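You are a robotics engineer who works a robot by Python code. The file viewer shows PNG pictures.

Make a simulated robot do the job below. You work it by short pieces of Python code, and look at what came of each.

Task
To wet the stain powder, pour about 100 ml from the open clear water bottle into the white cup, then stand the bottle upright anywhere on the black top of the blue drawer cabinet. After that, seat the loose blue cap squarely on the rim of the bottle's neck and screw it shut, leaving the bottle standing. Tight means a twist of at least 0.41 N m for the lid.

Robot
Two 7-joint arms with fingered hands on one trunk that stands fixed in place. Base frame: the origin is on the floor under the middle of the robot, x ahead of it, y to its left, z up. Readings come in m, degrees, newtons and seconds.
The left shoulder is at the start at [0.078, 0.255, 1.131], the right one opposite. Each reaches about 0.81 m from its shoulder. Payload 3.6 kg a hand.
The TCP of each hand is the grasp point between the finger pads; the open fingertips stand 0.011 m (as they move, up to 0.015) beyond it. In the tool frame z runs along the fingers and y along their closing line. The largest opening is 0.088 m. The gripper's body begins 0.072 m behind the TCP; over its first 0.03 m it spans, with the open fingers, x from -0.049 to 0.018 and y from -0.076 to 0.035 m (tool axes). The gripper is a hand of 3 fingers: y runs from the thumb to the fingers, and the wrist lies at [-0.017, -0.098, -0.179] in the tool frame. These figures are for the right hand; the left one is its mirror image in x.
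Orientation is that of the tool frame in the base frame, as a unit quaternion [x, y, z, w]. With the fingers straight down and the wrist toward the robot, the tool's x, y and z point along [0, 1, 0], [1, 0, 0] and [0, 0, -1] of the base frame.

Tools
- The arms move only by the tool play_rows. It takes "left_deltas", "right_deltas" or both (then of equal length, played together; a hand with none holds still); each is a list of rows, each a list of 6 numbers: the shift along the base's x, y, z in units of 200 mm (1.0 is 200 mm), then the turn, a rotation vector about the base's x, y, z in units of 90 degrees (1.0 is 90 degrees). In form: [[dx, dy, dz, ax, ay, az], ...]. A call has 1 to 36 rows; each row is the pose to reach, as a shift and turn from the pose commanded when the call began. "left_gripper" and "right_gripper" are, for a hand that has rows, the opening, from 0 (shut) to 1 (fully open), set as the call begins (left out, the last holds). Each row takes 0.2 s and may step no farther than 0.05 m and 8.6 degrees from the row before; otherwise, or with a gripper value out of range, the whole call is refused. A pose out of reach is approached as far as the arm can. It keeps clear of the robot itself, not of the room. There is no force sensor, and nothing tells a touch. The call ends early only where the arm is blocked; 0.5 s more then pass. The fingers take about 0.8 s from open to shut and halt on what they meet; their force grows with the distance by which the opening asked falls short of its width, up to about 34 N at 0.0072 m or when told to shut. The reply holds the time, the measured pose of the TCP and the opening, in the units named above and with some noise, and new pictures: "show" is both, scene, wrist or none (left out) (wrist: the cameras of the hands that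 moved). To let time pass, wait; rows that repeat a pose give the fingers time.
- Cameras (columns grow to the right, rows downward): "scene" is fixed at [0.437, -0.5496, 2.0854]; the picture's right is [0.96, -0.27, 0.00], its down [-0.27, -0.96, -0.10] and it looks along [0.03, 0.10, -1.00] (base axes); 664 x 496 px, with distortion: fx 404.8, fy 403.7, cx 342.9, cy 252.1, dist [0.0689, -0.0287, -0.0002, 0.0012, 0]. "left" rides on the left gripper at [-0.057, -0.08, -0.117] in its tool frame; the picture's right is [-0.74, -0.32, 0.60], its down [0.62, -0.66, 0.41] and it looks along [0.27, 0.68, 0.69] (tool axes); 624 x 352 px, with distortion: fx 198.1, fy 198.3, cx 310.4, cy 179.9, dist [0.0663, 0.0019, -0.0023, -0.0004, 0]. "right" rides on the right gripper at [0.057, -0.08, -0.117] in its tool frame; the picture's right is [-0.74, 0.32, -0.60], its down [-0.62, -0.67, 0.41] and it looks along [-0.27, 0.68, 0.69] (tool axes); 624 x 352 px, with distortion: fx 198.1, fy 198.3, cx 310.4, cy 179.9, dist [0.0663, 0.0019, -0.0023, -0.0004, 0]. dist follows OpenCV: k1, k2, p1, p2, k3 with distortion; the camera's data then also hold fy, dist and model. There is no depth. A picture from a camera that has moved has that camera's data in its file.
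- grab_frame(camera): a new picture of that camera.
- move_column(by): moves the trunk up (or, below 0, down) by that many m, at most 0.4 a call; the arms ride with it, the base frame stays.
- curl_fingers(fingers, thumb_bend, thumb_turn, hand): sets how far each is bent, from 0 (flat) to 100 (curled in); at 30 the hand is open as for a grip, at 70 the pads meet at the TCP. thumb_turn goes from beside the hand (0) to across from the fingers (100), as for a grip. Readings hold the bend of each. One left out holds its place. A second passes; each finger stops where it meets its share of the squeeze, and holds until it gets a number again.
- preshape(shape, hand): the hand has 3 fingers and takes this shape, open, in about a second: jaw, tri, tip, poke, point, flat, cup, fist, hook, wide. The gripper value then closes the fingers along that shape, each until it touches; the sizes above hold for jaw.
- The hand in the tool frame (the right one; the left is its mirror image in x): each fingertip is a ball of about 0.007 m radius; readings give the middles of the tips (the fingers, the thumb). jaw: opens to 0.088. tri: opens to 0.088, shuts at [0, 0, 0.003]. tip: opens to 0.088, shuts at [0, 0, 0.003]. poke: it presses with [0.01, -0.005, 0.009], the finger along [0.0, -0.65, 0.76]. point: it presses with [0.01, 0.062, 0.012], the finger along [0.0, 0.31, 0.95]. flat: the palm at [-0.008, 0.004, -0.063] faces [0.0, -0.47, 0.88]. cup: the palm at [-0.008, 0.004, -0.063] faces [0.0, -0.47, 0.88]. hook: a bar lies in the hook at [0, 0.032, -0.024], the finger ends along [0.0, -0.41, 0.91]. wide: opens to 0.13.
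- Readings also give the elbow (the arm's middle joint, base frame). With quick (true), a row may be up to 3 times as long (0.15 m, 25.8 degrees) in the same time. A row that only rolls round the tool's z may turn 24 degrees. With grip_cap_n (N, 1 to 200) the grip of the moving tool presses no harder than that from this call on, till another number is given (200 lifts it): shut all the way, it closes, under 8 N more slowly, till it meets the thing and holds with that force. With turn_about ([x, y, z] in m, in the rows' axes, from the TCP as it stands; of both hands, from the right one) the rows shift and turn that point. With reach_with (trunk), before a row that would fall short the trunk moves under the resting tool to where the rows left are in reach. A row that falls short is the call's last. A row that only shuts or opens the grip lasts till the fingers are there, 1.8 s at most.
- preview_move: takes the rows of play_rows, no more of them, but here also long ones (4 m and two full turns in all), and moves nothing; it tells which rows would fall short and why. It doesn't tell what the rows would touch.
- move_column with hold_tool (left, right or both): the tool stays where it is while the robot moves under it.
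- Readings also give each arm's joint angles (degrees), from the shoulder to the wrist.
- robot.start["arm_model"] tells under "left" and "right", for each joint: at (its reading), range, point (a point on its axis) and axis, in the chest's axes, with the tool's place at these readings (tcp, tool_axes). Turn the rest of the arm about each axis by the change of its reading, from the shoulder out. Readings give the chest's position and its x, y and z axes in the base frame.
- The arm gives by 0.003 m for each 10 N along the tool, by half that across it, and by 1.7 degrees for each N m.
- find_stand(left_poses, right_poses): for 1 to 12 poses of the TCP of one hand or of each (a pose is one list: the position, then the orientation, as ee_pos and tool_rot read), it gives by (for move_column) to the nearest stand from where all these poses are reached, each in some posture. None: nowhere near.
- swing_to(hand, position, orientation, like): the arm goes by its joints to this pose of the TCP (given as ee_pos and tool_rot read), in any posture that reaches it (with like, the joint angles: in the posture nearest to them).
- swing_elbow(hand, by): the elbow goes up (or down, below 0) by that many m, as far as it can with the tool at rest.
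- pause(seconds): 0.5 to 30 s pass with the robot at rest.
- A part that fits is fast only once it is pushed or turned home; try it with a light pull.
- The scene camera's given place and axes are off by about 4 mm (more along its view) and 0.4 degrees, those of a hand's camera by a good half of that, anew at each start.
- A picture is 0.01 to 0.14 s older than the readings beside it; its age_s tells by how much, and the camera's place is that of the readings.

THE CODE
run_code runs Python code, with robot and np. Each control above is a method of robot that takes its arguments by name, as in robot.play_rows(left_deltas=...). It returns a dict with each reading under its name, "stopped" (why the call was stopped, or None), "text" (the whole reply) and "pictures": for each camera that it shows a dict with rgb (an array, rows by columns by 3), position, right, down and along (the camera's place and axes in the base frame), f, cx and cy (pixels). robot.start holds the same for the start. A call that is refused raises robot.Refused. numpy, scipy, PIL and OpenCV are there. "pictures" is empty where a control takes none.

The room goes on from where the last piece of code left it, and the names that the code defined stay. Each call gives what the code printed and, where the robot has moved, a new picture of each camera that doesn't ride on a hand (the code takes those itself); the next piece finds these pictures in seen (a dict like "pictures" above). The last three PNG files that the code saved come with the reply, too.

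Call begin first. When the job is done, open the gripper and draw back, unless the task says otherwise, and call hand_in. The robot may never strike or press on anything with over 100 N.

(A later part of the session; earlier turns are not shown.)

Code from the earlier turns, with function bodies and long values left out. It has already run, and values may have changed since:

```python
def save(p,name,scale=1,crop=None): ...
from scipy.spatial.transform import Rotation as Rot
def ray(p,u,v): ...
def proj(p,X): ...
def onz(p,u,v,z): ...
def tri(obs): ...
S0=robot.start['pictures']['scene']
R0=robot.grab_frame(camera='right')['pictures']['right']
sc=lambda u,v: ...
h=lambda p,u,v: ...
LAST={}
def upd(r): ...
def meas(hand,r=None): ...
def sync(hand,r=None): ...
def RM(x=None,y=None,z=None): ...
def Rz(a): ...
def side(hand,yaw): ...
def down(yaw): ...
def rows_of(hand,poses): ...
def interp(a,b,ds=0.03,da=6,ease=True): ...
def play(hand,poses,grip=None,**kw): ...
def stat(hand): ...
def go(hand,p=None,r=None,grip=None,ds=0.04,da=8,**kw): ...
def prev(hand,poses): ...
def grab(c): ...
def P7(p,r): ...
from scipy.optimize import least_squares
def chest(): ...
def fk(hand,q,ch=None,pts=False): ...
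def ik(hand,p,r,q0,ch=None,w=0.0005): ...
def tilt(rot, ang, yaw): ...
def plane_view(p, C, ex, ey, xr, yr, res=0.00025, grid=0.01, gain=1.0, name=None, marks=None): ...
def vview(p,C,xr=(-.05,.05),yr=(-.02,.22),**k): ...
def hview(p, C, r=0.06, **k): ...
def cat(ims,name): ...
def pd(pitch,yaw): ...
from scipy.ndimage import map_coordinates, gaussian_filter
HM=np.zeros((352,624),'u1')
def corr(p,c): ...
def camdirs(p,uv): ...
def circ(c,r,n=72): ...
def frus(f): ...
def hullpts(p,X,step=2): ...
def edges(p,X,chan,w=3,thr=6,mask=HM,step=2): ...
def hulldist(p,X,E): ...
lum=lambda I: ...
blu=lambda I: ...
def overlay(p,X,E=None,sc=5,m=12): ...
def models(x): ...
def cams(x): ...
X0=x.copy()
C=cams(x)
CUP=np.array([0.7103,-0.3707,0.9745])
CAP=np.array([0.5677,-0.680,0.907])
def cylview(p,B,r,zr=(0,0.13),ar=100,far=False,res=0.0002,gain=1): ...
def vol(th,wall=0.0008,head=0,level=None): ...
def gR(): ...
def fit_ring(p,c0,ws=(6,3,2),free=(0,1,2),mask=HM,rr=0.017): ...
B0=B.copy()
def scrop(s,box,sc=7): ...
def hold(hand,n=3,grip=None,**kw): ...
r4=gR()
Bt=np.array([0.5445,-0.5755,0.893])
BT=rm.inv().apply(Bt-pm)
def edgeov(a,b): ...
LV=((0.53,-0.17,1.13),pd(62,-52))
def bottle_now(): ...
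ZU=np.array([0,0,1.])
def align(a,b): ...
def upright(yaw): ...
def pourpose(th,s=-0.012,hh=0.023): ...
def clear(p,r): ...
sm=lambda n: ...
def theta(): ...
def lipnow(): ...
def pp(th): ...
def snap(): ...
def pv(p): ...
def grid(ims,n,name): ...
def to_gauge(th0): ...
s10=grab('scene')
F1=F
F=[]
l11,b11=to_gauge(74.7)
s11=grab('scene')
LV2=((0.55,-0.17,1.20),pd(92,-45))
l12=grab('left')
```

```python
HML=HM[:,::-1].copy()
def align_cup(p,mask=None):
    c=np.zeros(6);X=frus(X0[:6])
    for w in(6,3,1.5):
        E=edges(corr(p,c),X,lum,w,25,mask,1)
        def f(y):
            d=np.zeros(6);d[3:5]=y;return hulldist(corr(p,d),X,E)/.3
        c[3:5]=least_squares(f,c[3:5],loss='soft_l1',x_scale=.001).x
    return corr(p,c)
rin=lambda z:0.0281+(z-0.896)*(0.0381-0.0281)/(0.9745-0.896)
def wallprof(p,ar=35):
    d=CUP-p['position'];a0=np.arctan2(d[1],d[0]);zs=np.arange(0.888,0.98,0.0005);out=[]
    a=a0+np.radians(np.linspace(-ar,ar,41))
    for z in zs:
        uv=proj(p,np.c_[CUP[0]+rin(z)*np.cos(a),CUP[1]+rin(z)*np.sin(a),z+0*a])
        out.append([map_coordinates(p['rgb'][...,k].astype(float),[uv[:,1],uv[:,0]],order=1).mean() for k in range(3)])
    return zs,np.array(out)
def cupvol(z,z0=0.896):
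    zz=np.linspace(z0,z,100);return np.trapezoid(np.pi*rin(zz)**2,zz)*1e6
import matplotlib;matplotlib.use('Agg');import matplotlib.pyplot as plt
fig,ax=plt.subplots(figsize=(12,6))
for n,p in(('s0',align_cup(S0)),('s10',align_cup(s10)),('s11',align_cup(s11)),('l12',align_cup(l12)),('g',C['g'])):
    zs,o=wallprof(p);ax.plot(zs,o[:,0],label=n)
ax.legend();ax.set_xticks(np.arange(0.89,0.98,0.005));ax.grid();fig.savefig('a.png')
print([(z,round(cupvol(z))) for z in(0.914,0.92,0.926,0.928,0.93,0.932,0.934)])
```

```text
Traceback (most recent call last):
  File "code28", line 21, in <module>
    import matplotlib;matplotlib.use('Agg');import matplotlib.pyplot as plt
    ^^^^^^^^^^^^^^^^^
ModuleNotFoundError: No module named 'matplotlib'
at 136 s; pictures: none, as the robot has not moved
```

```python
cols=[]
for n,p in(('s0',align_cup(S0)),('s10',align_cup(s10)),('s11',align_cup(s11)),('l12',align_cup(l12,HML)),('g',C['g'])):
    zs,o=wallprof(p);cols.append(o[:,0])
for i in range(0,130,4): print('%.3f'%zs[i],round(cupvol(zs[i])),[int(c[i]) for c in cols])
```

```text
0.888 -19 [159, 154, 160, 109, 133]
0.890 -14 [156, 150, 160, 112, 133]
0.892 -10 [150, 143, 157, 121, 110]
0.894 -5 [143, 136, 151, 135, 98]
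0.896 0 [137, 128, 144, 148, 105]
0.898 5 [133, 123, 135, 153, 108]
0.900 10 [133, 123, 127, 149, 112]
0.902 15 [135, 128, 123, 140, 119]
0.904 21 [139, 133, 121, 134, 125]
0.906 26 [143, 137, 121, 130, 129]
0.908 31 [147, 140, 122, 128, 133]
0.910 37 [151, 143, 125, 128, 136]
0.912 43 [154, 147, 127, 130, 139]
0.914 48 [158, 153, 131, 131, 142]
0.916 54 [160, 158, 136, 133, 145]
0.918 60 [163, 163, 142, 134, 148]
0.920 66 [165, 166, 148, 138, 150]
0.922 72 [168, 169, 153, 147, 152]
0.924 79 [170, 172, 157, 158, 154]
0.926 85 [173, 174, 162, 167, 156]
0.928 91 [175, 176, 167, 174, 158]
0.930 98 [177, 178, 172, 178, 160]
0.932 105 [179, 180, 177, 182, 161]
0.934 111 [181, 182, 180, 186, 163]
0.936 118 [183, 184, 183, 189, 165]
0.938 125 [185, 185, 185, 191, 167]
0.940 132 [186, 187, 187, 193, 168]
0.942 140 [188, 189, 188, 195, 170]
0.944 147 [190, 190, 190, 197, 172]
0.946 154 [191, 192, 191, 199, 174]
0.948 162 [193, 193, 192, 200, 176]
0.950 169 [194, 194, 194, 201, 177]
0.952 177 [195, 195, 195, 203, 179]
at 136 s; pictures: none, as the robot has not moved
```

```python
def pitched(a,yaw=20): return Rz(yaw)*Rot.from_euler('y',a,degrees=True)*Rz(-yaw)*upright(yaw)
PV=(np.array([0.635,-0.445,1.075]),pitched(50))
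print(clear(*PV))
def campose(hand,p,r):
    s=1 if hand=='right' else -1;q=dict(R0)
    q['position']=p+r.apply([.057*s,-.08,-.117]);q['right']=r.apply([-.74,.32*s,-.6*s]);q['down']=r.apply([-.62*s,-.67,.41]);q['along']=r.apply([-.27*s,.68,.69]);return q
print(proj(campose('right',*PV),[CUP,CUP-[0,0,.05]]))
prev('right',[((0.6,-0.46,1.11),upright(20)),PV])
go('left',*LV)
go('right',(0.6,-0.46,1.11),upright(20),ds=0.025,da=5)
go('right',*PV,ds=0.02,da=4);upd(robot.pause(seconds=1))
r13=gR();save(r13,'b.png',2)
p=align_cup(r13,HM)
overlay(p,np.r_[circ(CUP,.0403),circ((CUP[0],CUP[1],.928),rin(.928),24)],sc=9).save('a.png')
zs,o=wallprof(p)
for i in range(50,110,2): print('%.3f'%zs[i],round(cupvol(zs[i])),o[i].round())
```

```text
(np.float64(0.0957), np.float64(0.116))
[[207.62534924 285.00748773]
 [222.50162552 299.42578021]]
every row is in reach
right fingertips at the last pose, as now bent (base frame): [[0.655, -0.472, 1.081], [0.64, -0.478, 1.068], [0.624, -0.412, 1.075]]
left t 138.4 pos [ 0.5281 -0.1665  1.1314] err mm [-1.9  3.5  1.4] rot err [-0.04  0.08 -0.03] w 0.0878 bend [30.0, 30.0, 97.0] q [117.5, 6.8, -91.9, 90.5, 60.8, -39.3, 55.2] elb [0.3745, 0.26, 1.2385]
right t 139.9 pos [ 0.598  -0.4585  1.1099] err mm [-2.   1.5 -0.1] rot err [0.11 0.03 0.03] w 0.0462 bend [46.0, 55.0, 99.0] q [22.2, 58.9, -1.7, 117.3, 1.4, -49.0, 145.8] elb [0.1454, -0.5215, 0.989]
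right t 143.9 pos [ 0.6344 -0.4433  1.0765] err mm [-0.6  1.7  1.5] rot err [-0.17 -0.1  -0.03] w 0.046 bend [46.0, 55.0, 99.0] q [66.3, 54.5, -31.6, 100.4, 30.9, -91.1, 101.6] elb [0.2557, -0.5025, 1.0571]
0.913 46 [111. 110. 101.]
0.914 48 [112. 111. 102.]
0.915 51 [112. 112. 103.]
0.916 54 [113. 113. 104.]
0.917 57 [113. 114. 105.]
0.918 60 [112. 114. 105.]
0.919 63 [111. 113. 105.]
0.920 66 [110. 112. 104.]
0.921 69 [112. 115. 107.]
0.922 72 [120. 122. 114.]
0.923 76 [129. 130. 122.]
0.924 79 [134. 134. 125.]
0.925 82 [138. 136. 126.]
0.926 85 [143. 139. 127.]
0.927 88 [147. 141. 129.]
0.928 91 [150. 143. 130.]
0.929 95 [152. 144. 130.]
0.930 98 [153. 145. 131.]
0.931 101 [154. 146. 132.]
0.932 105 [156. 147. 133.]
0.933 108 [157. 148. 134.]
0.934 111 [158. 149. 135.]
0.935 115 [159. 150. 136.]
0.936 118 [160. 151. 137.]
0.937 122 [161. 152. 138.]
0.938 125 [162. 153. 139.]
0.939 129 [163. 154. 140.]
0.940 132 [164. 155. 141.]
0.941 136 [165. 156. 142.]
0.942 140 [166. 157. 143.]
at 145 s; pictures: scene, b.png, a.png
```

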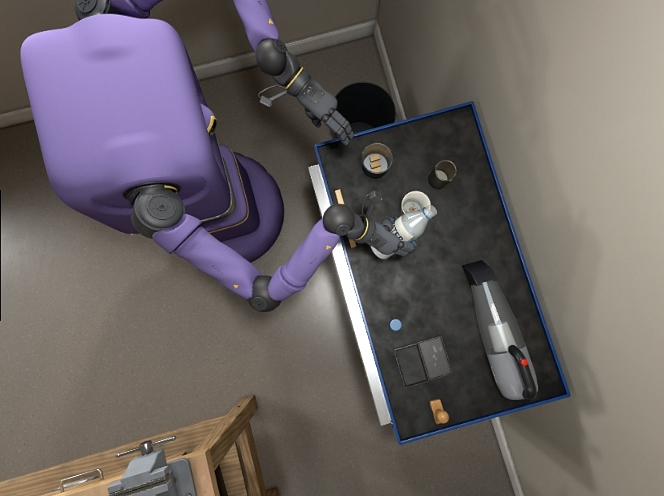

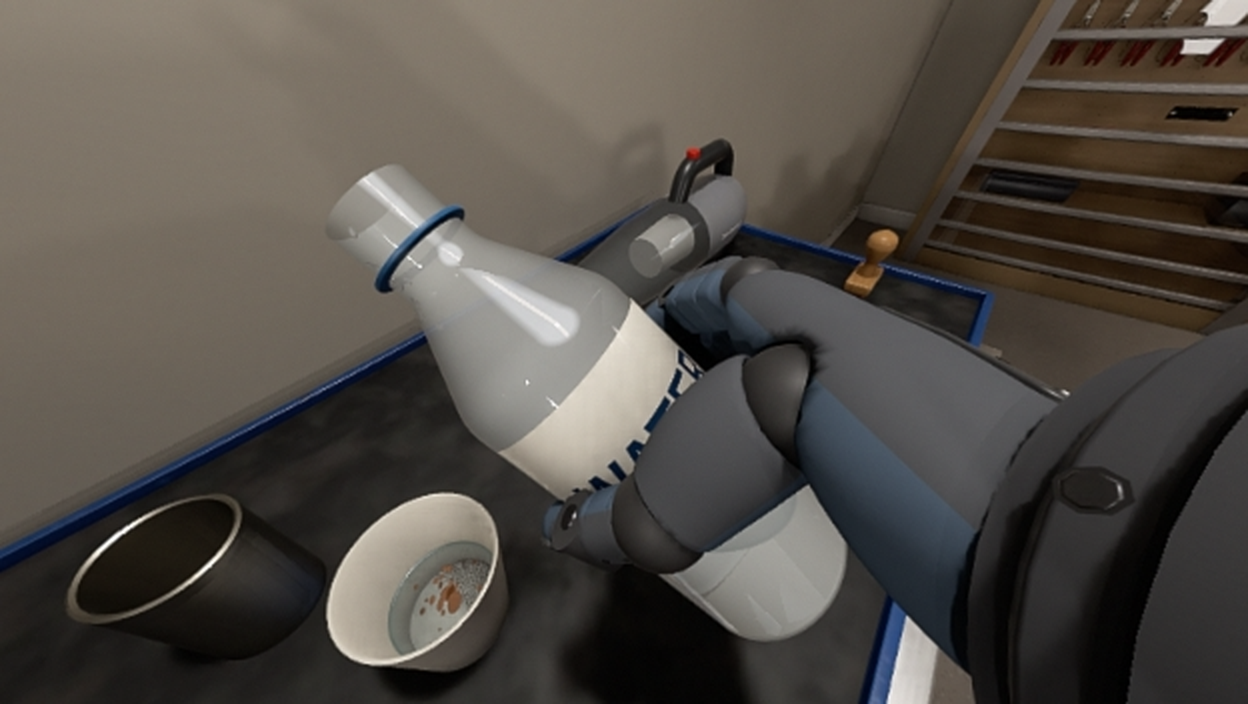

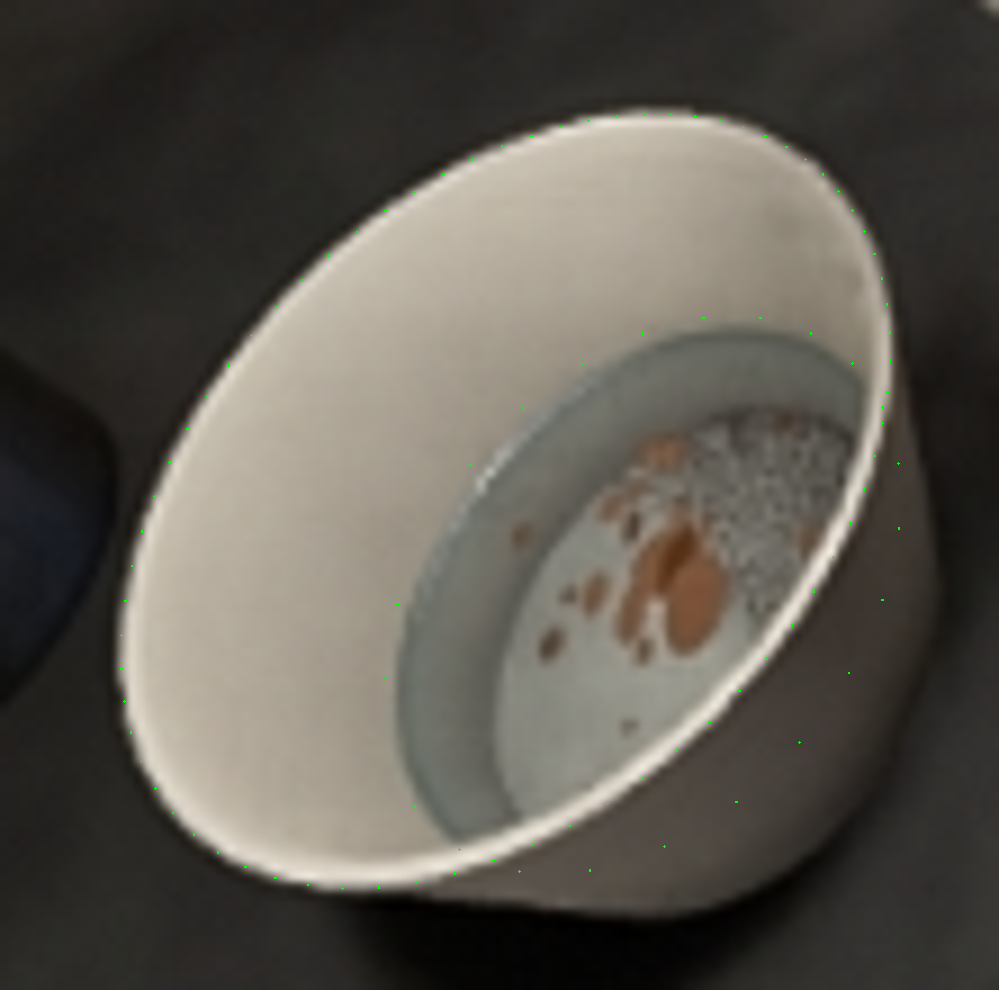

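```python
def fit_circle(views,z,r,chan,inside_rim=True,ws=(3,2,1.5),thr=4):
    y=np.array([z,r])
    for w in ws:
        Es=[]
        for p in views:
            E=edges(p,circ((CUP[0],CUP[1],y[0]),y[1]),chan,w,thr,HM,1)
            Es.append(E[hulldist(p,circ(CUP,.0403),E)<-4])
        f=lambda y:np.concatenate([hulldist(p,circ((CUP[0],CUP[1],y[0]),y[1],144),E)/.3 for p,E in zip(views,Es)])
        s=least_squares(f,y,loss='soft_l1',x_scale=.001);y=s.x
    return y,Es,np.median(abs(s.fun))
yw,Ew,m=fit_circle([p],0.9245,0.0317,lambda I:-I[...,0]);print('water',yw,m,len(Ew[0]))
yf,Ef,m=fit_circle([C['g'],C['h'],C['i']],0.895,0.028,lambda I:I[...,2],thr=3);print('floor',yf,m,[len(e) for e in Ef])
hh=yw[0]-yf[0];print(np.pi*hh/3*(yw[1]**2+yw[1]*yf[1]+yf[1]**2)*1e6)
cat([overlay(p,circ((CUP[0],CUP[1],yw[0]),yw[1]),Ew[0],sc=7)]+[overlay(C[k],circ((CUP[0],CUP[1],yf[0]),yf[1]),e,sc=4) for k,e in zip('ghi',Ef)],'a.png')
```

```text
water [0.92284125 0.03245216] 0.8341155633047019 92
floor [0.89063015 0.02824976] 0.529886762070646 [37, 206, 185]
93.36702546625118
at 145 s; pictures: a.png
```

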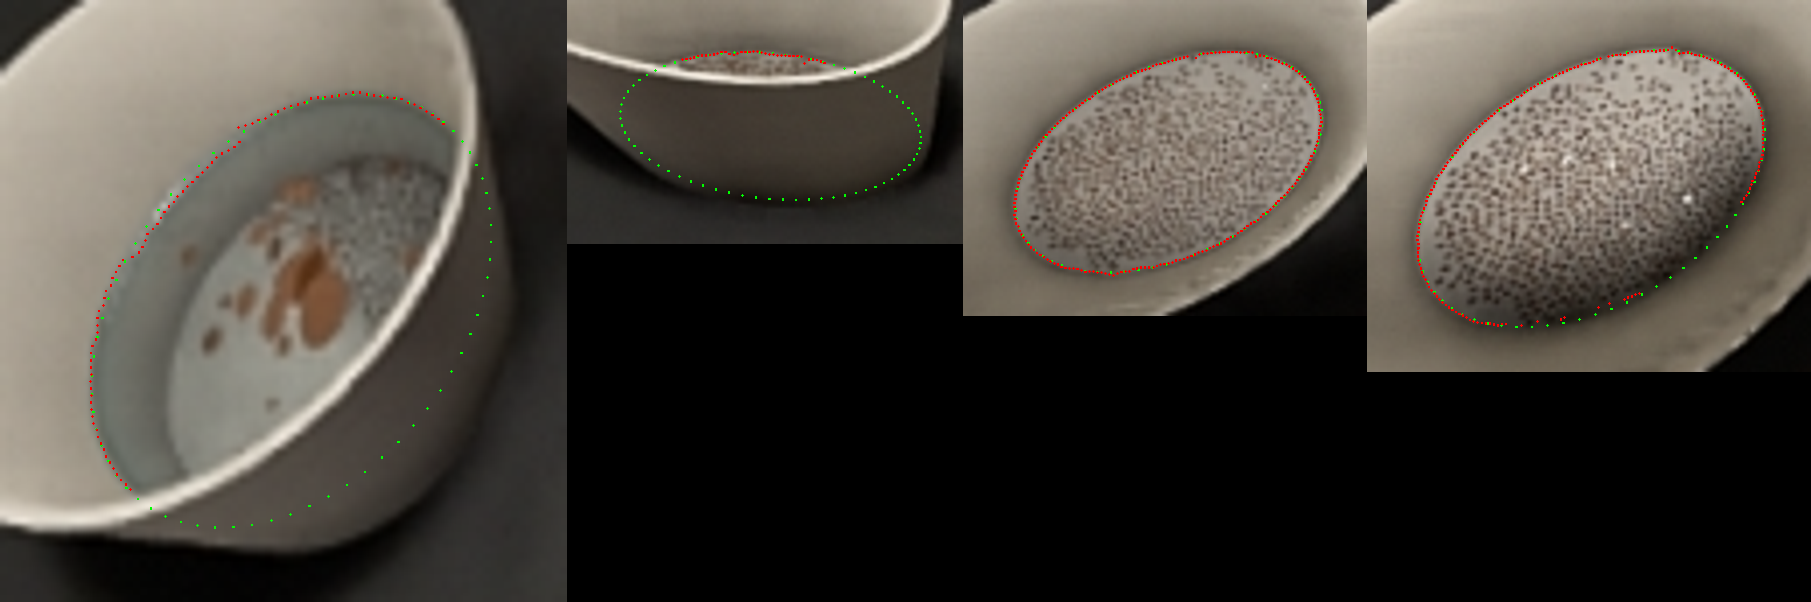

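```python
go('right',(0.6,-0.47,1.11),upright(20),ds=0.02,da=4)
go('right',*pp(0),ds=0.02,da=5)
play('right',[pp(t) for t in 70*sm(30)])
play('right',[pp(t) for t in 70+10*sm(10)]);upd(robot.pause(seconds=1.5))
F2=F;F=[];snap()
cat([pv(F2[0][2]),pv(F[0][2]),edgeov(F2[0][2],F[0][2])],'a.png');print(theta());stat('right')
```

```text
right t 149.0 pos [ 0.5982 -0.4689  1.1122] err mm [-1.8  1.1  2.2] rot err [0.06 0.35 0.03] w 0.0458 bend [46.0, 56.0, 100.0] q [21.2, 61.8, -1.5, 116.3, 2.2, -47.6, 148.2] elb [0.1388, -0.5284, 0.9963]
right t 151.3 pos [ 0.6706 -0.4883  1.0373] err mm [-3.2  1.9  2.3] rot err [0.06 0.35 0.03] w 0.0458 bend [46.0, 57.0, 99.0] q [32.1, 49.0, -11.3, 93.9, -7.7, -32.7, 145.5] elb [0.1858, -0.486, 0.9577]
79.75291273264985
right t 162.1 pos [ 0.6836 -0.4815  0.9859] err mm [-1.1  0.5  2.1] rot err [ 0.3   0.14 -0.26] w 0.0459 bend [46.0, 56.0, 100.0] q [47.6, 60.1, -41.9, 91.4, -20.4, -38.3, 97.1] elb [0.2014, -0.5142, 1.0184]
at 162 s; pictures: scene, a.png
```

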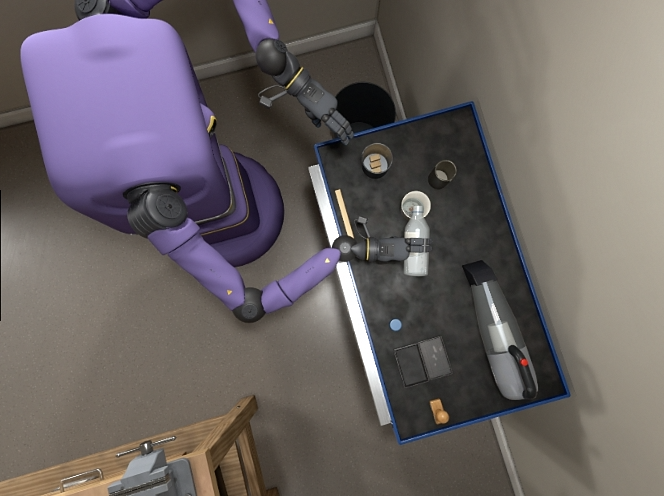

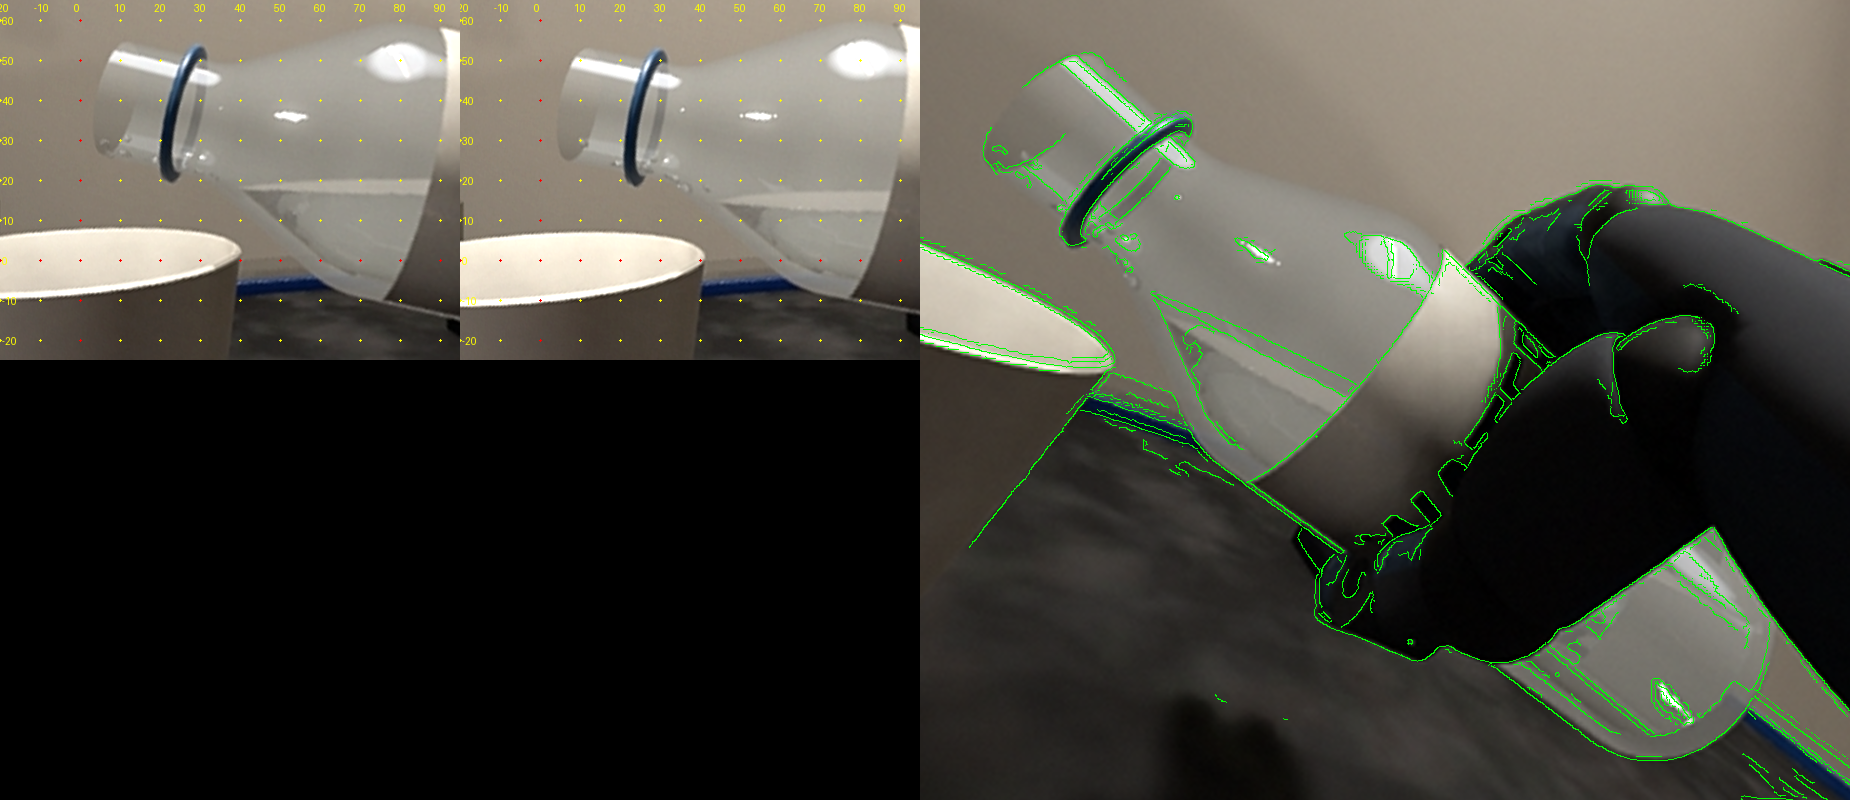

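```python
play('right',[pp(t) for t in 80+7.8*sm(9)])
for i in range(3): snap()
play('right',[pp(t) for t in 87.8-13*sm(6)]);upd(robot.pause(seconds=2))
grid([pv(c) for a,b,c in F],4,'c.png')
l14,b14=to_gauge(74.8)
I1=cylview(l14,b14,0.0324,ar=80,gain=.8)
go('right',(0.6,-0.46,1.11),upright(20),ds=0.025,da=5)
go('right',*PV,ds=0.02,da=4);upd(robot.pause(seconds=1))
r15=gR();p=align_cup(r15,HM)
yw2,Ew,m=fit_circle([p],0.927,0.0325,lambda I:-I[...,0]);print('water',yw2,m)
for z0 in(0.8906,0.8945): print(np.pi*(yw2[0]-z0)/3*(yw2[1]**2+yw2[1]*yf[1]+yf[1]**2)*1e6)
cat([I1,cylview(l11,b11,0.0324,ar=80,gain=.8),overlay(p,circ((CUP[0],CUP[1],yw2[0]),yw2[1]),Ew[0],sc=7)],'a.png')
go('right',(0.58,-0.45,1.11),upright(25),ds=0.02,da=4)
```

```text
right t 176.8 pos [ 0.6096 -0.4688  1.1009] err mm [-0.4  1.2  0.9] rot err [ 0.17  0.22 -0.09] w 0.0455 bend [46.0, 56.0, 99.0] q [21.2, 62.2, -2.1, 112.0, 5.9, -38.9, 145.8] elb [0.1345, -0.5301, 1.0019]
right t 179.7 pos [ 0.5297 -0.3398  1.1314] err mm [-0.3  0.2  1.4] rot err [ 0.26  0.05 -0.24] w 0.0455 bend [46.0, 56.0, 99.0] q [10.9, 66.4, 5.2, 136.5, 12.2, -45.6, 147.9] elb [0.1121, -0.5431, 1.0136]
[ 0.52192161 -0.34677321  1.05067279] [ 8.05998485e-04 -4.60794076e-03  9.99989059e-01]
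right t 185.4 pos [ 0.5985 -0.4591  1.1115] err mm [-1.5  0.9  1.5] rot err [-0.08  0.16 -0.29] w 0.0455 bend [46.0, 57.0, 100.0] q [22.5, 59.6, -2.6, 117.5, 0.9, -49.5, 146.8] elb [0.1455, -0.5221, 0.9924]
right t 189.5 pos [ 0.6335 -0.4428  1.0793] err mm [-1.5  2.2  4.3] rot err [-0.05 -0.19  0.  ] w 0.0455 bend [46.0, 57.0, 99.0] q [66.5, 54.5, -31.7, 100.4, 31.0, -91.1, 101.8] elb [0.252, -0.5008, 1.0564]
water [0.9275082  0.03306867] 1.2257215999673576
109.21640747366052
97.67577466334521
right t 194.6 pos [ 0.5786 -0.4482  1.1116] err mm [-1.4  1.8  1.6] rot err [-0.08  0.24 -0.51] w 0.0452 bend [46.0, 57.0, 100.0] q [14.3, 61.8, 4.7, 121.0, 5.7, -45.0, 145.6] elb [0.1183, -0.5293, 0.9947]
at 195 s; pictures: scene, c.png, a.png
```

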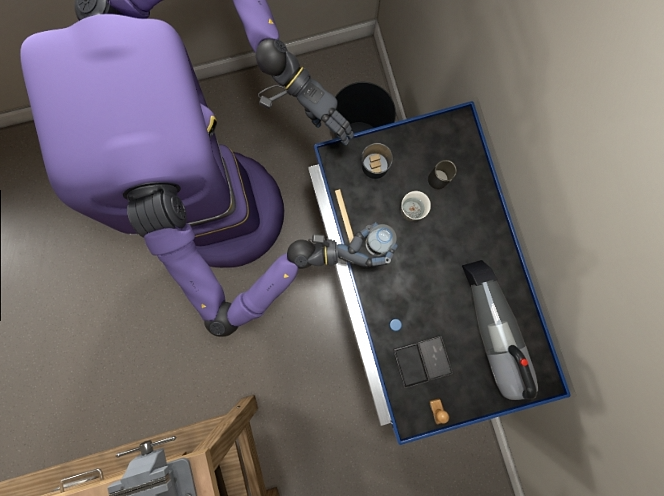

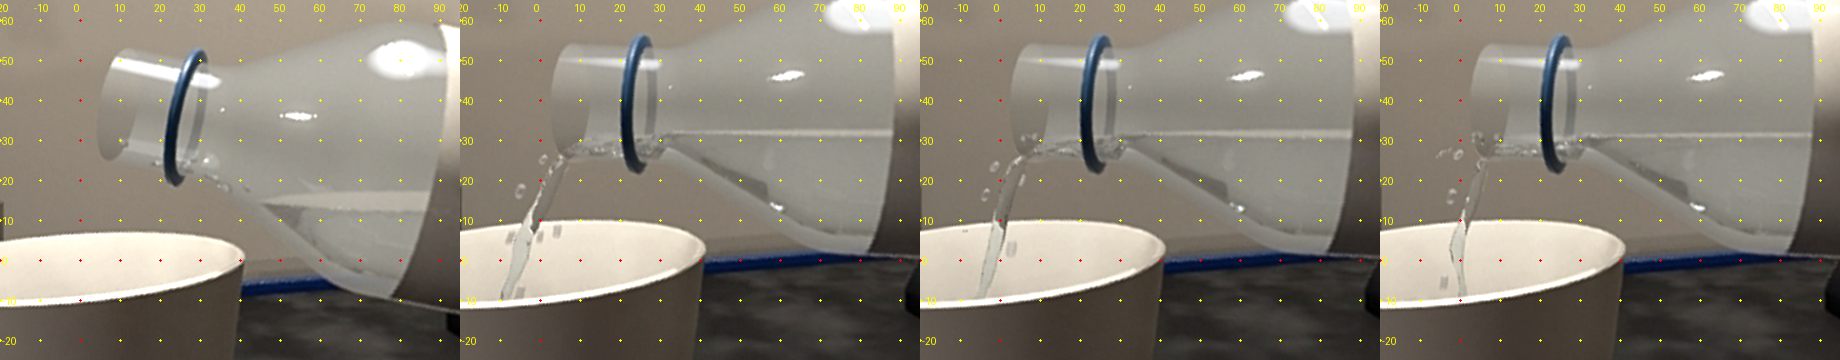

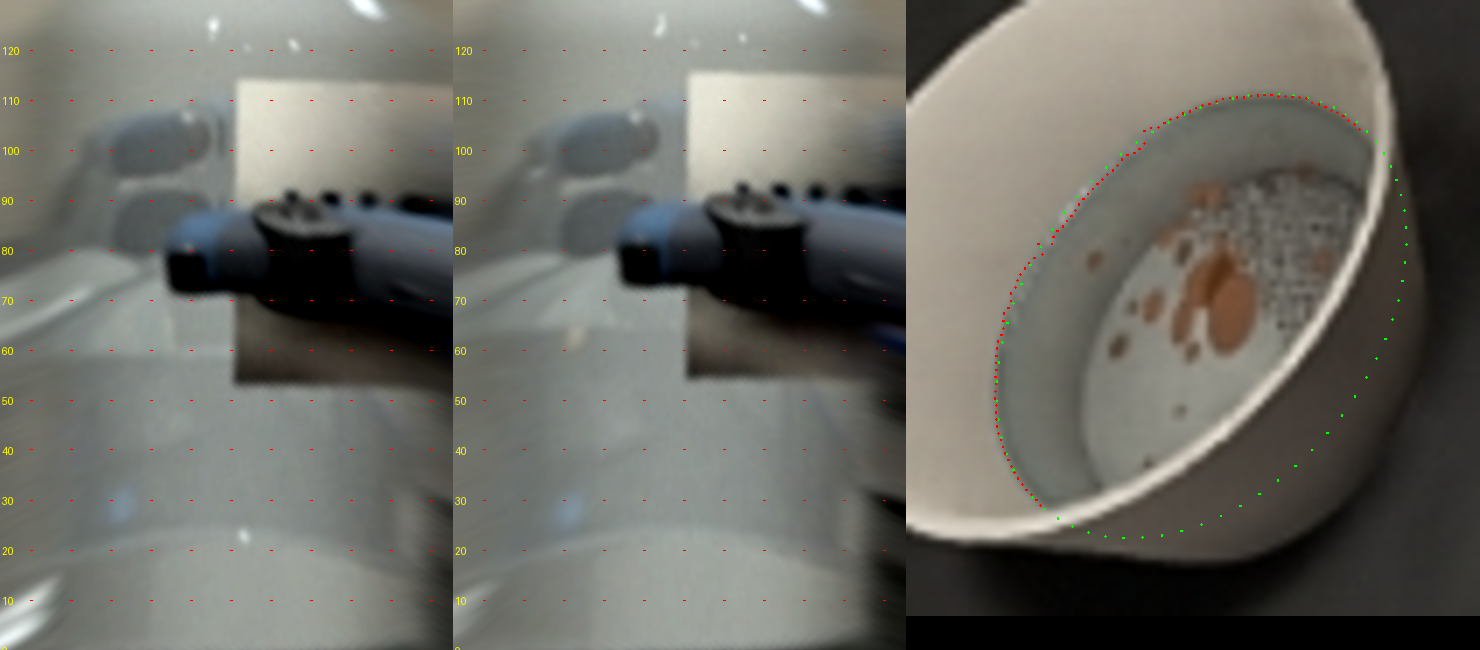

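```python
# scene camera corrected by the known ring, cup and cap
def fit_scene():
    obs=[(B0+[0,0,.1694],(340+228/6-.5,180+550/6-.5)),(CUP,(340+458/6-.5,180+152/6-.5)),(CAP,(340+334/6-.5,180+870/6-.5))]
    f=lambda c:np.r_[np.concatenate([(proj(corr(S0,c),X)[0]-uv)/.3 for X,uv in obs]),c[:3]/.004,c[3:]/.007]
    s=least_squares(f,np.zeros(6),x_scale=.001);print(s.x.round(4),s.fun.round(1));return s.x
CS=fit_scene();SC=corr(S0,CS)
u=lambda a,b:(300+(a+.5)/3.5-.5,80+(b+.5)/3.5-.5)
print('NL',tri([(SC,*u(55,230)),h(C['0'],152,193)]))
print('tin',tri([(SC,*u(270,275)),h(C['0'],397,179)]))
print('stick',tri([(SC,*u(132,383)),h(C['0'],342,293),h(C['f'],112,141)]))
plane_view(SC,(0.58,-0.2,0.90),np.array([0,-1.,0]),np.array([1.,0,0]),(-.12,.12),(-.12,.12),res=0.0003,grid=0.02,name='a.png',marks=[circ((0.54,-0.16,0.893),.033)])
LPRE=((0.505,0.0,1.03),side('left',-75))
prev('left',[((0.49,-0.02,1.13),pd(62,-52)),LPRE,((0.54,-0.168,0.99),side('left',-75))])
for yaw in(20,30):
    R_=upright(yaw);z_=R_.apply([0,0,1]);T=np.array([0.54,-0.16,0.893])-R_.apply(BT)
    prev('right',[((0.54,-0.3,1.11),R_),(T+[0,0,.13],R_),(T,R_),(T-0.06*z_,R_),(T-0.06*z_+[0,-0.05,0.1],R_)])
print([(y,robot.find_stand(right_poses=[P7((0.54,-0.16,1.085),down(y))]).get('by')) for y in range(-90,181,30)])
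```

```text
[ 0.003  -0.002  -0.002   0.0009  0.0077  0.0047] [ 0.4 -0.6  0.1 -0.1 -0.4  0.7  0.7 -0.5 -0.5  0.1  1.1  0.7]
NL (array([ 0.4886, -0.1004,  0.8972]), [0.0008, 0.0008])
tin (array([ 0.6458, -0.2053,  0.9556]), [0.0016, 0.0016])
stick (array([ 0.5168, -0.2485,  0.8921]), [0.0013, 0.0015, 0.0003])
every row is in reach
left fingertips at the last pose, as now bent (base frame): [[0.588, -0.155, 1.002], [0.588, -0.155, 0.982], [0.489, -0.18, 0.992]]
right hand would fall short: row 5 (row 5: joint 4 at its end (1 is at the shoulder); short by 0.021 m and 0.0 degrees; the last pose is in reach with the trunk moved by 0.05 m; with reach_with the robot looks for a place from which the rows are in reach)
right fingertips at the last pose, as now bent (base frame): [[0.507, -0.256, 1.086], [0.506, -0.256, 1.066], [0.483, -0.193, 1.076]]
right hand would fall short: row 5 (row 5: joint 4 at its end (1 is at the shoulder); short by 0.038 m and 0.0 degrees; the last pose is in reach with the trunk moved by 0.05 m; with reach_with the robot looks for a place from which the rows are in reach)
right fingertips at the last pose, as now bent (base frame): [[0.515, -0.261, 1.086], [0.515, -0.261, 1.066], [0.481, -0.203, 1.076]]
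[(-90, -0.1), (-60, -0.1), (-30, -0.1), (0, 0.0), (30, 0.0), (60, 0.0), (90, 0.0), (120, 0.0), (150, -0.1), (180, None)]
at 195 s; pictures: scene, a.png
```

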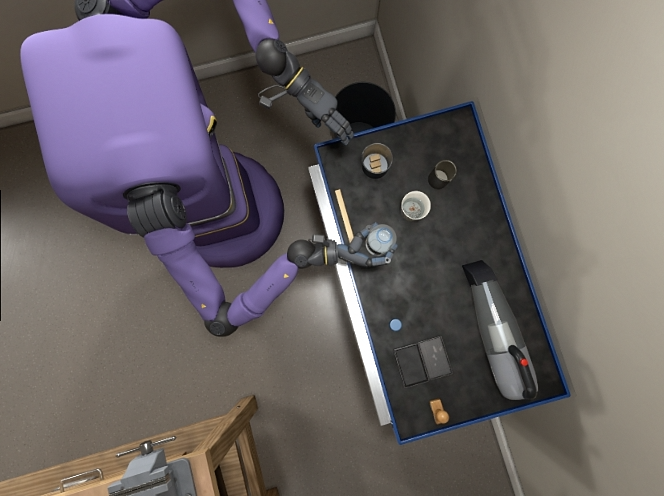

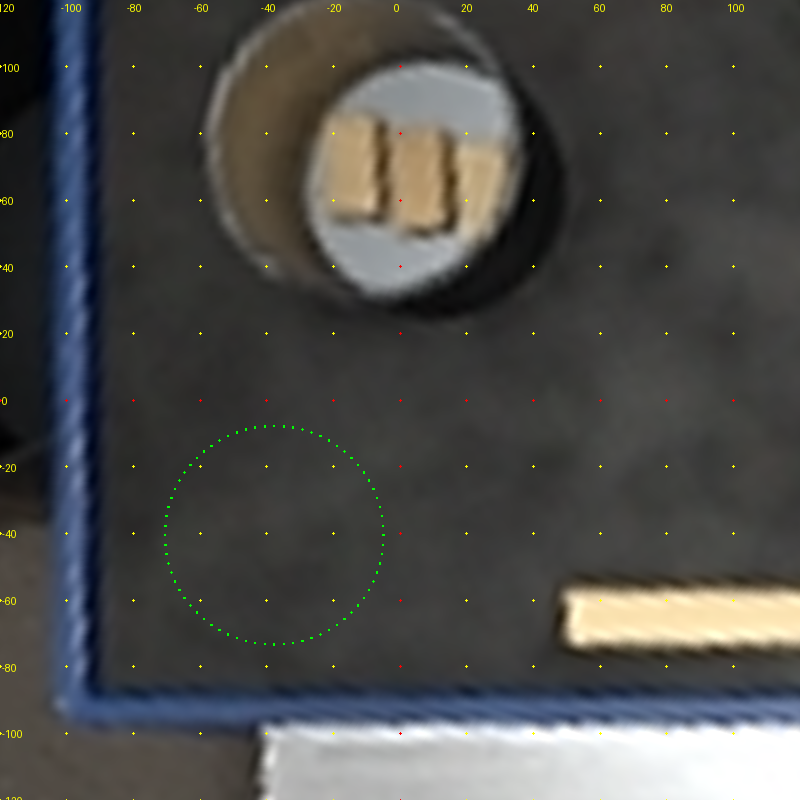

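```python
go('left',(0.49,0.0,1.12),pd(62,-60))
go('left',(0.50,0.02,1.02),side('left',-75))
SPOT=np.array([0.543,-0.165,0.893]);R_=upright(20);z_=R_.apply([0,0,1]);T=SPOT-R_.apply(BT)
prev('right',[((0.55,-0.3,1.10),R_),(T+[0,0,.11],R_),(T,R_),(T-0.03*z_,R_),(T-0.03*z_+[0,0,0.19],R_),((0.56,-0.35,1.18),R_)])
go('right',T+[0,0,0.12],R_,ds=0.025)
go('right',T+[0,0,0.02],R_,ds=0.02);upd(robot.pause(seconds=1))
r16=gR();l16=grab('left');b,a=bottle_now();print(b,a)
cat([vview(r16,b,gain=1.3,yr=(-.04,.21)),vview(l16,b,yr=(-.04,.21)),vview(r4,Bt,gain=1.3,yr=(-.04,.21))],'a.png');save(l16,'b.png',2)
```

```text
left t 196.5 pos [0.4865 0.0026 1.1225] err mm [-3.5  2.6  2.5] rot err [-0.27 -0.01 -0.04] w 0.0878 bend [30.0, 30.0, 97.0] q [118.2, 39.9, -94.4, 116.9, 76.2, -29.9, 34.7] elb [0.3203, 0.4322, 1.2227]
left t 200.5 pos [0.4975 0.0224 1.0222] err mm [-2.5  2.4  2.2] rot err [-0.03 -0.18 -0.  ] w 0.0878 bend [30.0, 30.0, 97.0] q [31.6, 29.2, -42.1, 127.6, 2.2, -35.8, 124.7] elb [0.2047, 0.3921, 0.888]
every row is in reach
right fingertips at the last pose, as now bent (base frame): [[0.573, -0.38, 1.192], [0.573, -0.38, 1.172], [0.549, -0.317, 1.182]]
right t 205.1 pos [ 0.5529 -0.1605  1.0945] err mm [0.1 0.1 0.9] rot err [-0.02 -0.16  0.03] w 0.0451 bend [46.0, 57.0, 100.0] q [40.8, 17.4, -42.0, 130.7, -39.3, -89.2, 135.4] elb [0.2586, -0.3307, 0.8918]
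right t 206.9 pos [ 0.5532 -0.1595  0.9948] err mm [0.4 1.1 1.2] rot err [-0.02 -0.16  0.03] w 0.0451 bend [46.0, 57.0, 100.0] q [30.0, 22.1, -46.9, 123.0, -49.2, -79.3, 151.6] elb [0.2041, -0.3531, 0.8679]
[ 0.54344931 -0.16392811  0.91477459] [-2.77217233e-03  3.12349510e-04  9.99996109e-01]
at 208 s; pictures: scene, a.png, b.png
```

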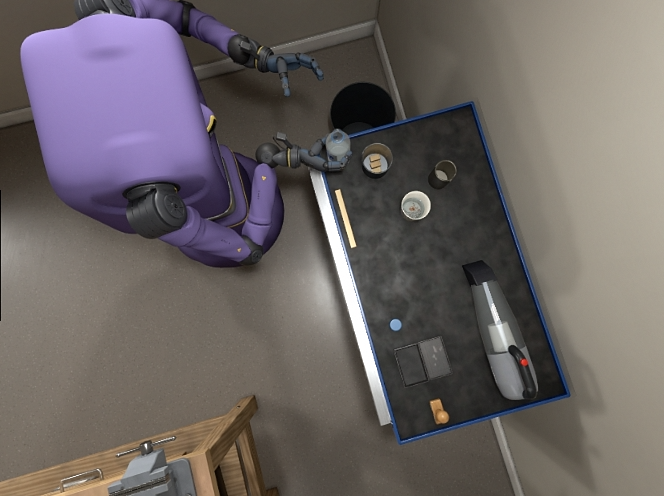

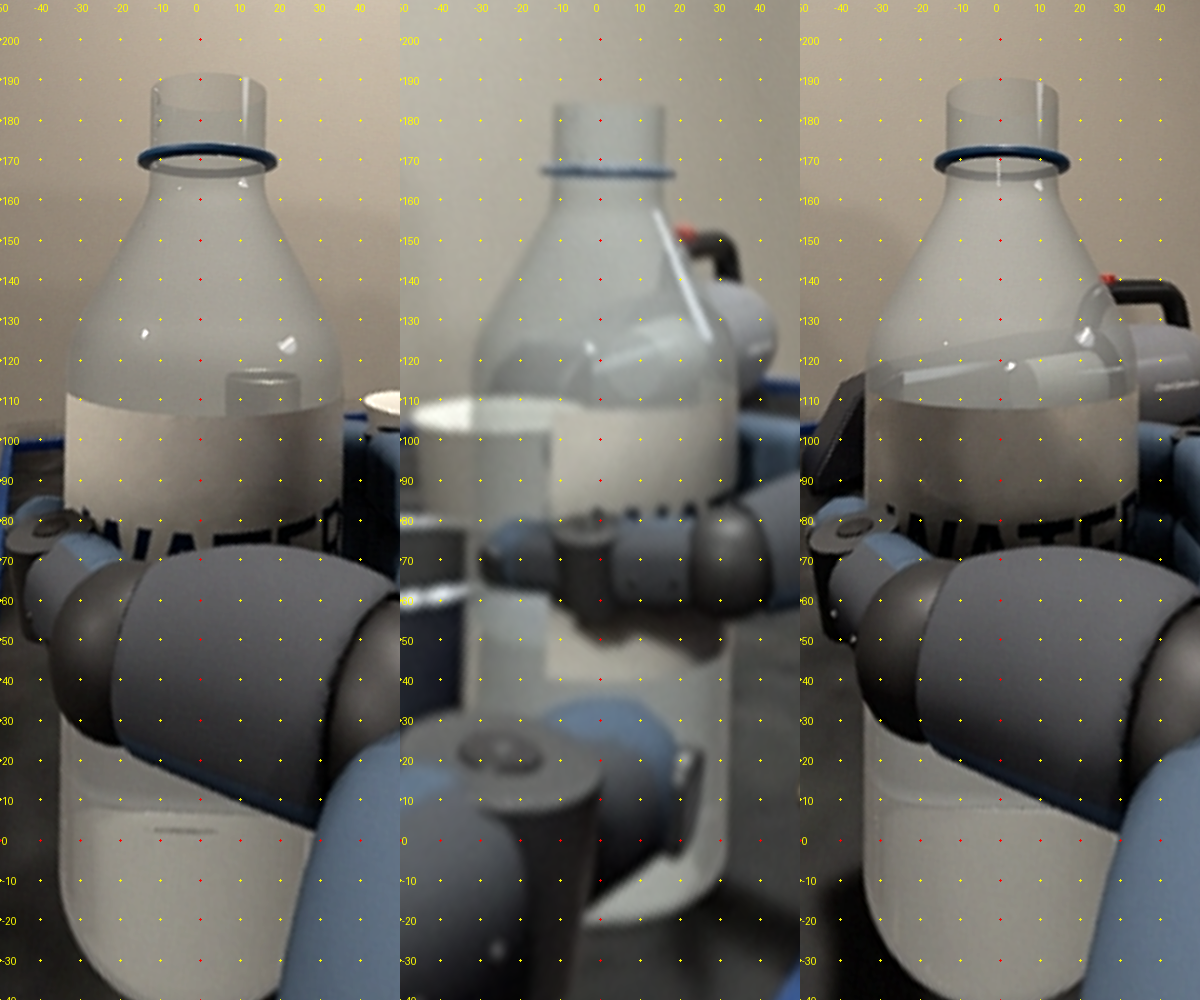

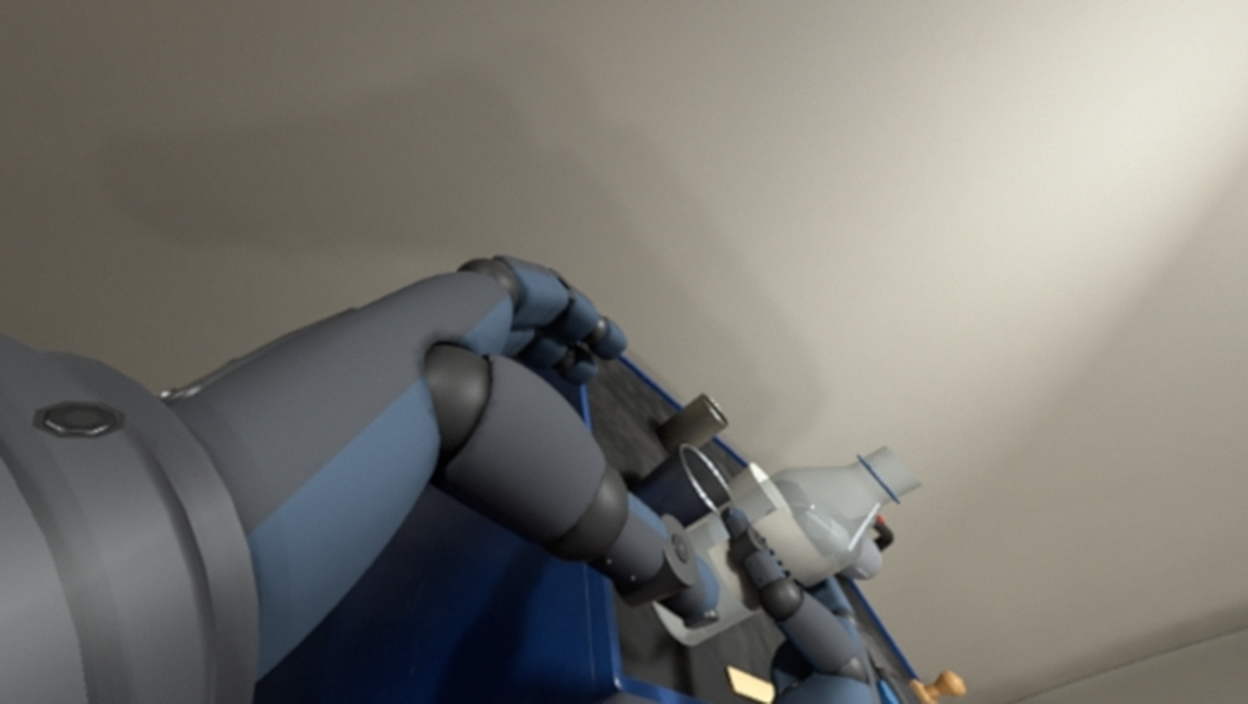

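```python
hd=np.radians(65);Rc=Rot.from_rotvec(np.radians(1.0)*np.cross(ZU,[np.cos(hd),np.sin(hd),0]))*R_
go('right',T+[0,0,0.006],Rc,ds=0.008)
for dz in(0.002,0.0,-0.002):
    go('right',T+[0,0,dz],Rc,ds=0.002)
hold('right',4,0.0,grip_cap_n=5)
r17=gR()
hold('right',5,1.0)
upd(robot.pause(seconds=1));r18=gR();l18=grab('left')
cat([vview(r17,SPOT,gain=1.3,yr=(-.04,.21)),vview(r18,SPOT,gain=1.3,yr=(-.04,.21)),vview(l18,SPOT,yr=(-.04,.21))],'a.png')
```

```text
right t 208.8 pos [ 0.5522 -0.1587  0.9802] err mm [-0.6  1.9  0.6] rot err [0.25 0.21 0.04] w 0.0451 bend [46.0, 57.0, 100.0] q [28.7, 22.4, -47.3, 122.0, -50.1, -78.4, 152.5] elb [0.1983, -0.3535, 0.8654]
right t 209.7 pos [ 0.5522 -0.1598  0.9782] err mm [-0.6  0.8  2.6] rot err [0.25 0.21 0.04] w 0.0451 bend [46.0, 57.0, 100.0] q [28.3, 22.6, -47.3, 121.6, -50.5, -78.0, 153.0] elb [0.1958, -0.3558, 0.8654]
right t 210.3 pos [ 0.5517 -0.16    0.9749] err mm [-1.1  0.6  1.3] rot err [0.25 0.21 0.04] w 0.0451 bend [46.0, 57.0, 100.0] q [28.0, 22.5, -47.4, 121.4, -50.8, -77.9, 153.3] elb [0.1951, -0.3539, 0.8617]
right t 211.0 pos [ 0.5508 -0.1601  0.9747] err mm [-2.   0.5  3.1] rot err [ 0.35  0.15 -0.05] w 0.0451 bend [46.0, 58.0, 99.0] q [28.4, 23.1, -48.1, 121.3, -50.8, -78.2, 154.1] elb [0.1967, -0.3587, 0.8659]
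right t 212.2 pos [ 0.551  -0.1601  0.9746] err mm [-1.8  0.5  3. ] rot err [0.24 0.29 0.03] w 0.0521 bend [45.0, 47.0, 99.0] q [28.5, 23.1, -48.0, 121.3, -50.6, -78.3, 153.9] elb [0.1967, -0.3587, 0.8659]
right t 218.1 pos [ 0.5512 -0.1597  0.9729] err mm [-1.6  0.9  1.3] rot err [0.24 0.29 0.03] w 0.0813 bend [30.0, 36.0, 97.0] q [28.5, 23.0, -48.1, 121.2, -50.7, -78.3, 154.1] elb [0.1967, -0.3587, 0.8659]
at 221 s; pictures: scene, a.png
```

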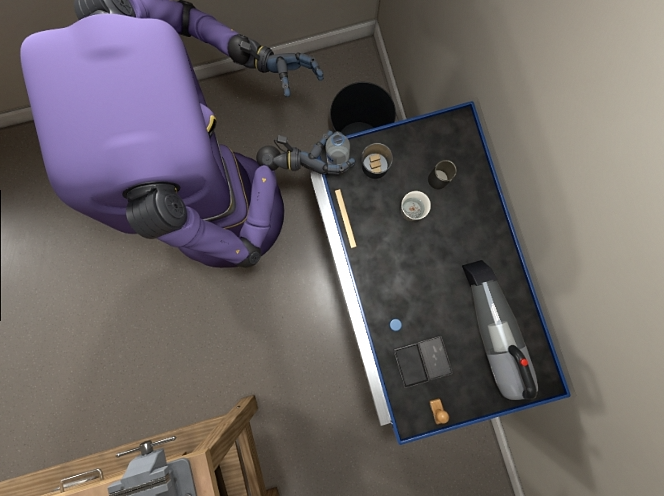

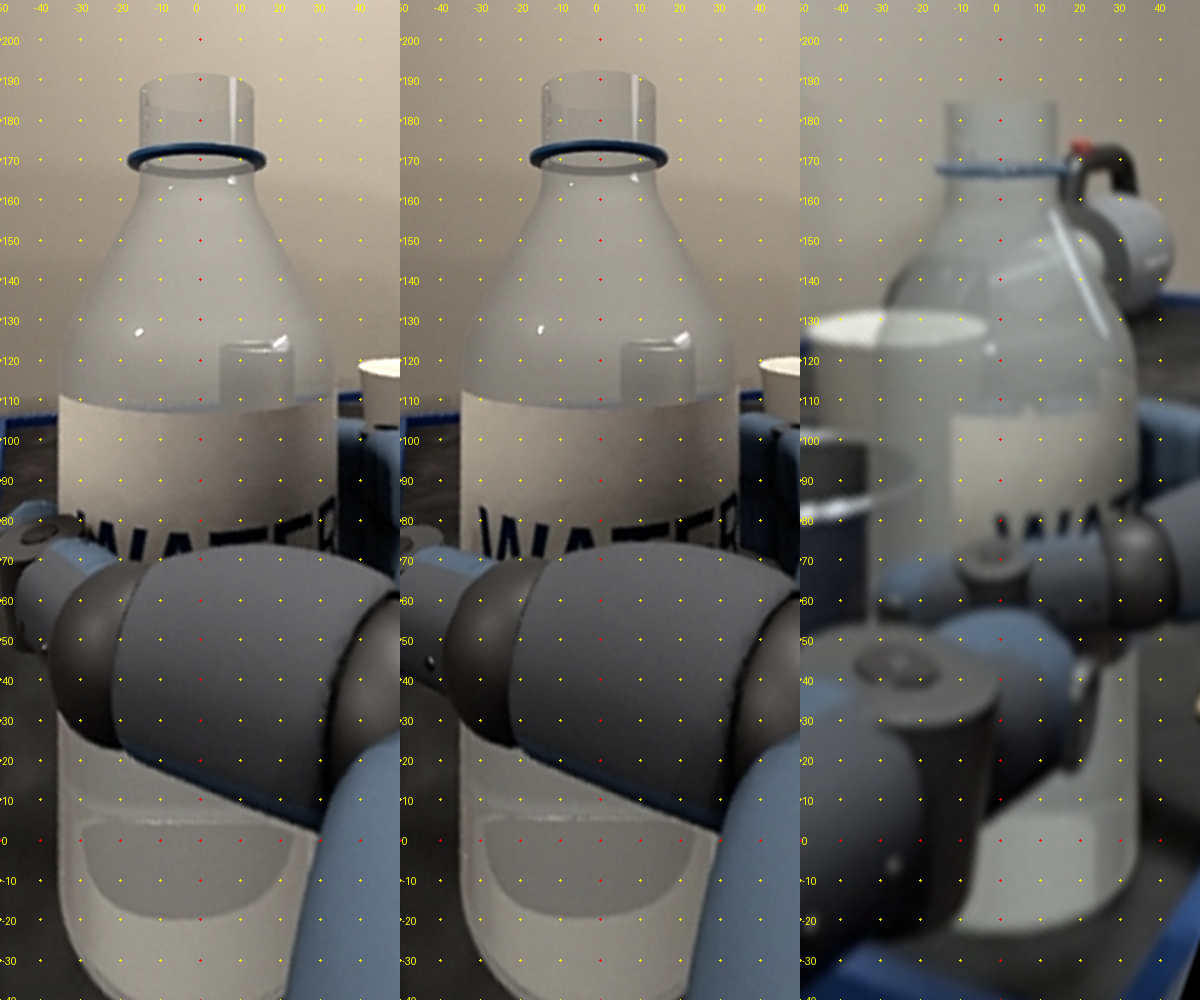

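```python
hold('right',3,1.0,grip_cap_n=200);print(LAST['right_fingertips'])
go('right',T-0.03*z_+[0,0,0.002],R_,ds=0.015)
prev('right',[(T-0.03*z_+[0,0,0.19],R_),((0.56,-0.35,1.18),R_)])
go('right',T-0.03*z_+[0,0,0.08],R_,ds=0.025)
r19=gR();save(r19,'a.png',2)
```

```text
right t 223.7 pos [ 0.5512 -0.1597  0.9729] err mm [-1.6  0.9  1.3] rot err [0.24 0.29 0.03] w 0.0813 bend [30.0, 36.0, 97.0] q [28.5, 23.0, -48.1, 121.2, -50.7, -78.3, 154.1] elb [0.1967, -0.3587, 0.8659]
[[0.0095, 0.0512, 0.004], [-0.0103, 0.0504, 0.0035], [0.0013, -0.0519, 0.0009]]
right t 225.4 pos [ 0.5234 -0.1702  0.9785] err mm [-1.2  0.7  2.7] rot err [-0.15  0.15 -0.05] w 0.0813 bend [30.0, 36.0, 97.0] q [24.5, 25.5, -47.7, 127.3, -52.4, -79.6, 153.5] elb [0.1742, -0.3675, 0.8637]
every row is in reach
right fingertips at the last pose, as now bent (base frame): [[0.58, -0.395, 1.192], [0.58, -0.395, 1.172], [0.542, -0.3, 1.183]]
right t 227.5 pos [ 0.5253 -0.169   1.0564] err mm [0.7 1.9 2.6] rot err [-0.31  0.12  0.11] w 0.0813 bend [30.0, 36.0, 97.0] q [32.8, 21.8, -44.2, 134.8, -44.0, -87.5, 139.7] elb [0.2187, -0.3532, 0.876]
at 229 s; pictures: scene, a.png
```

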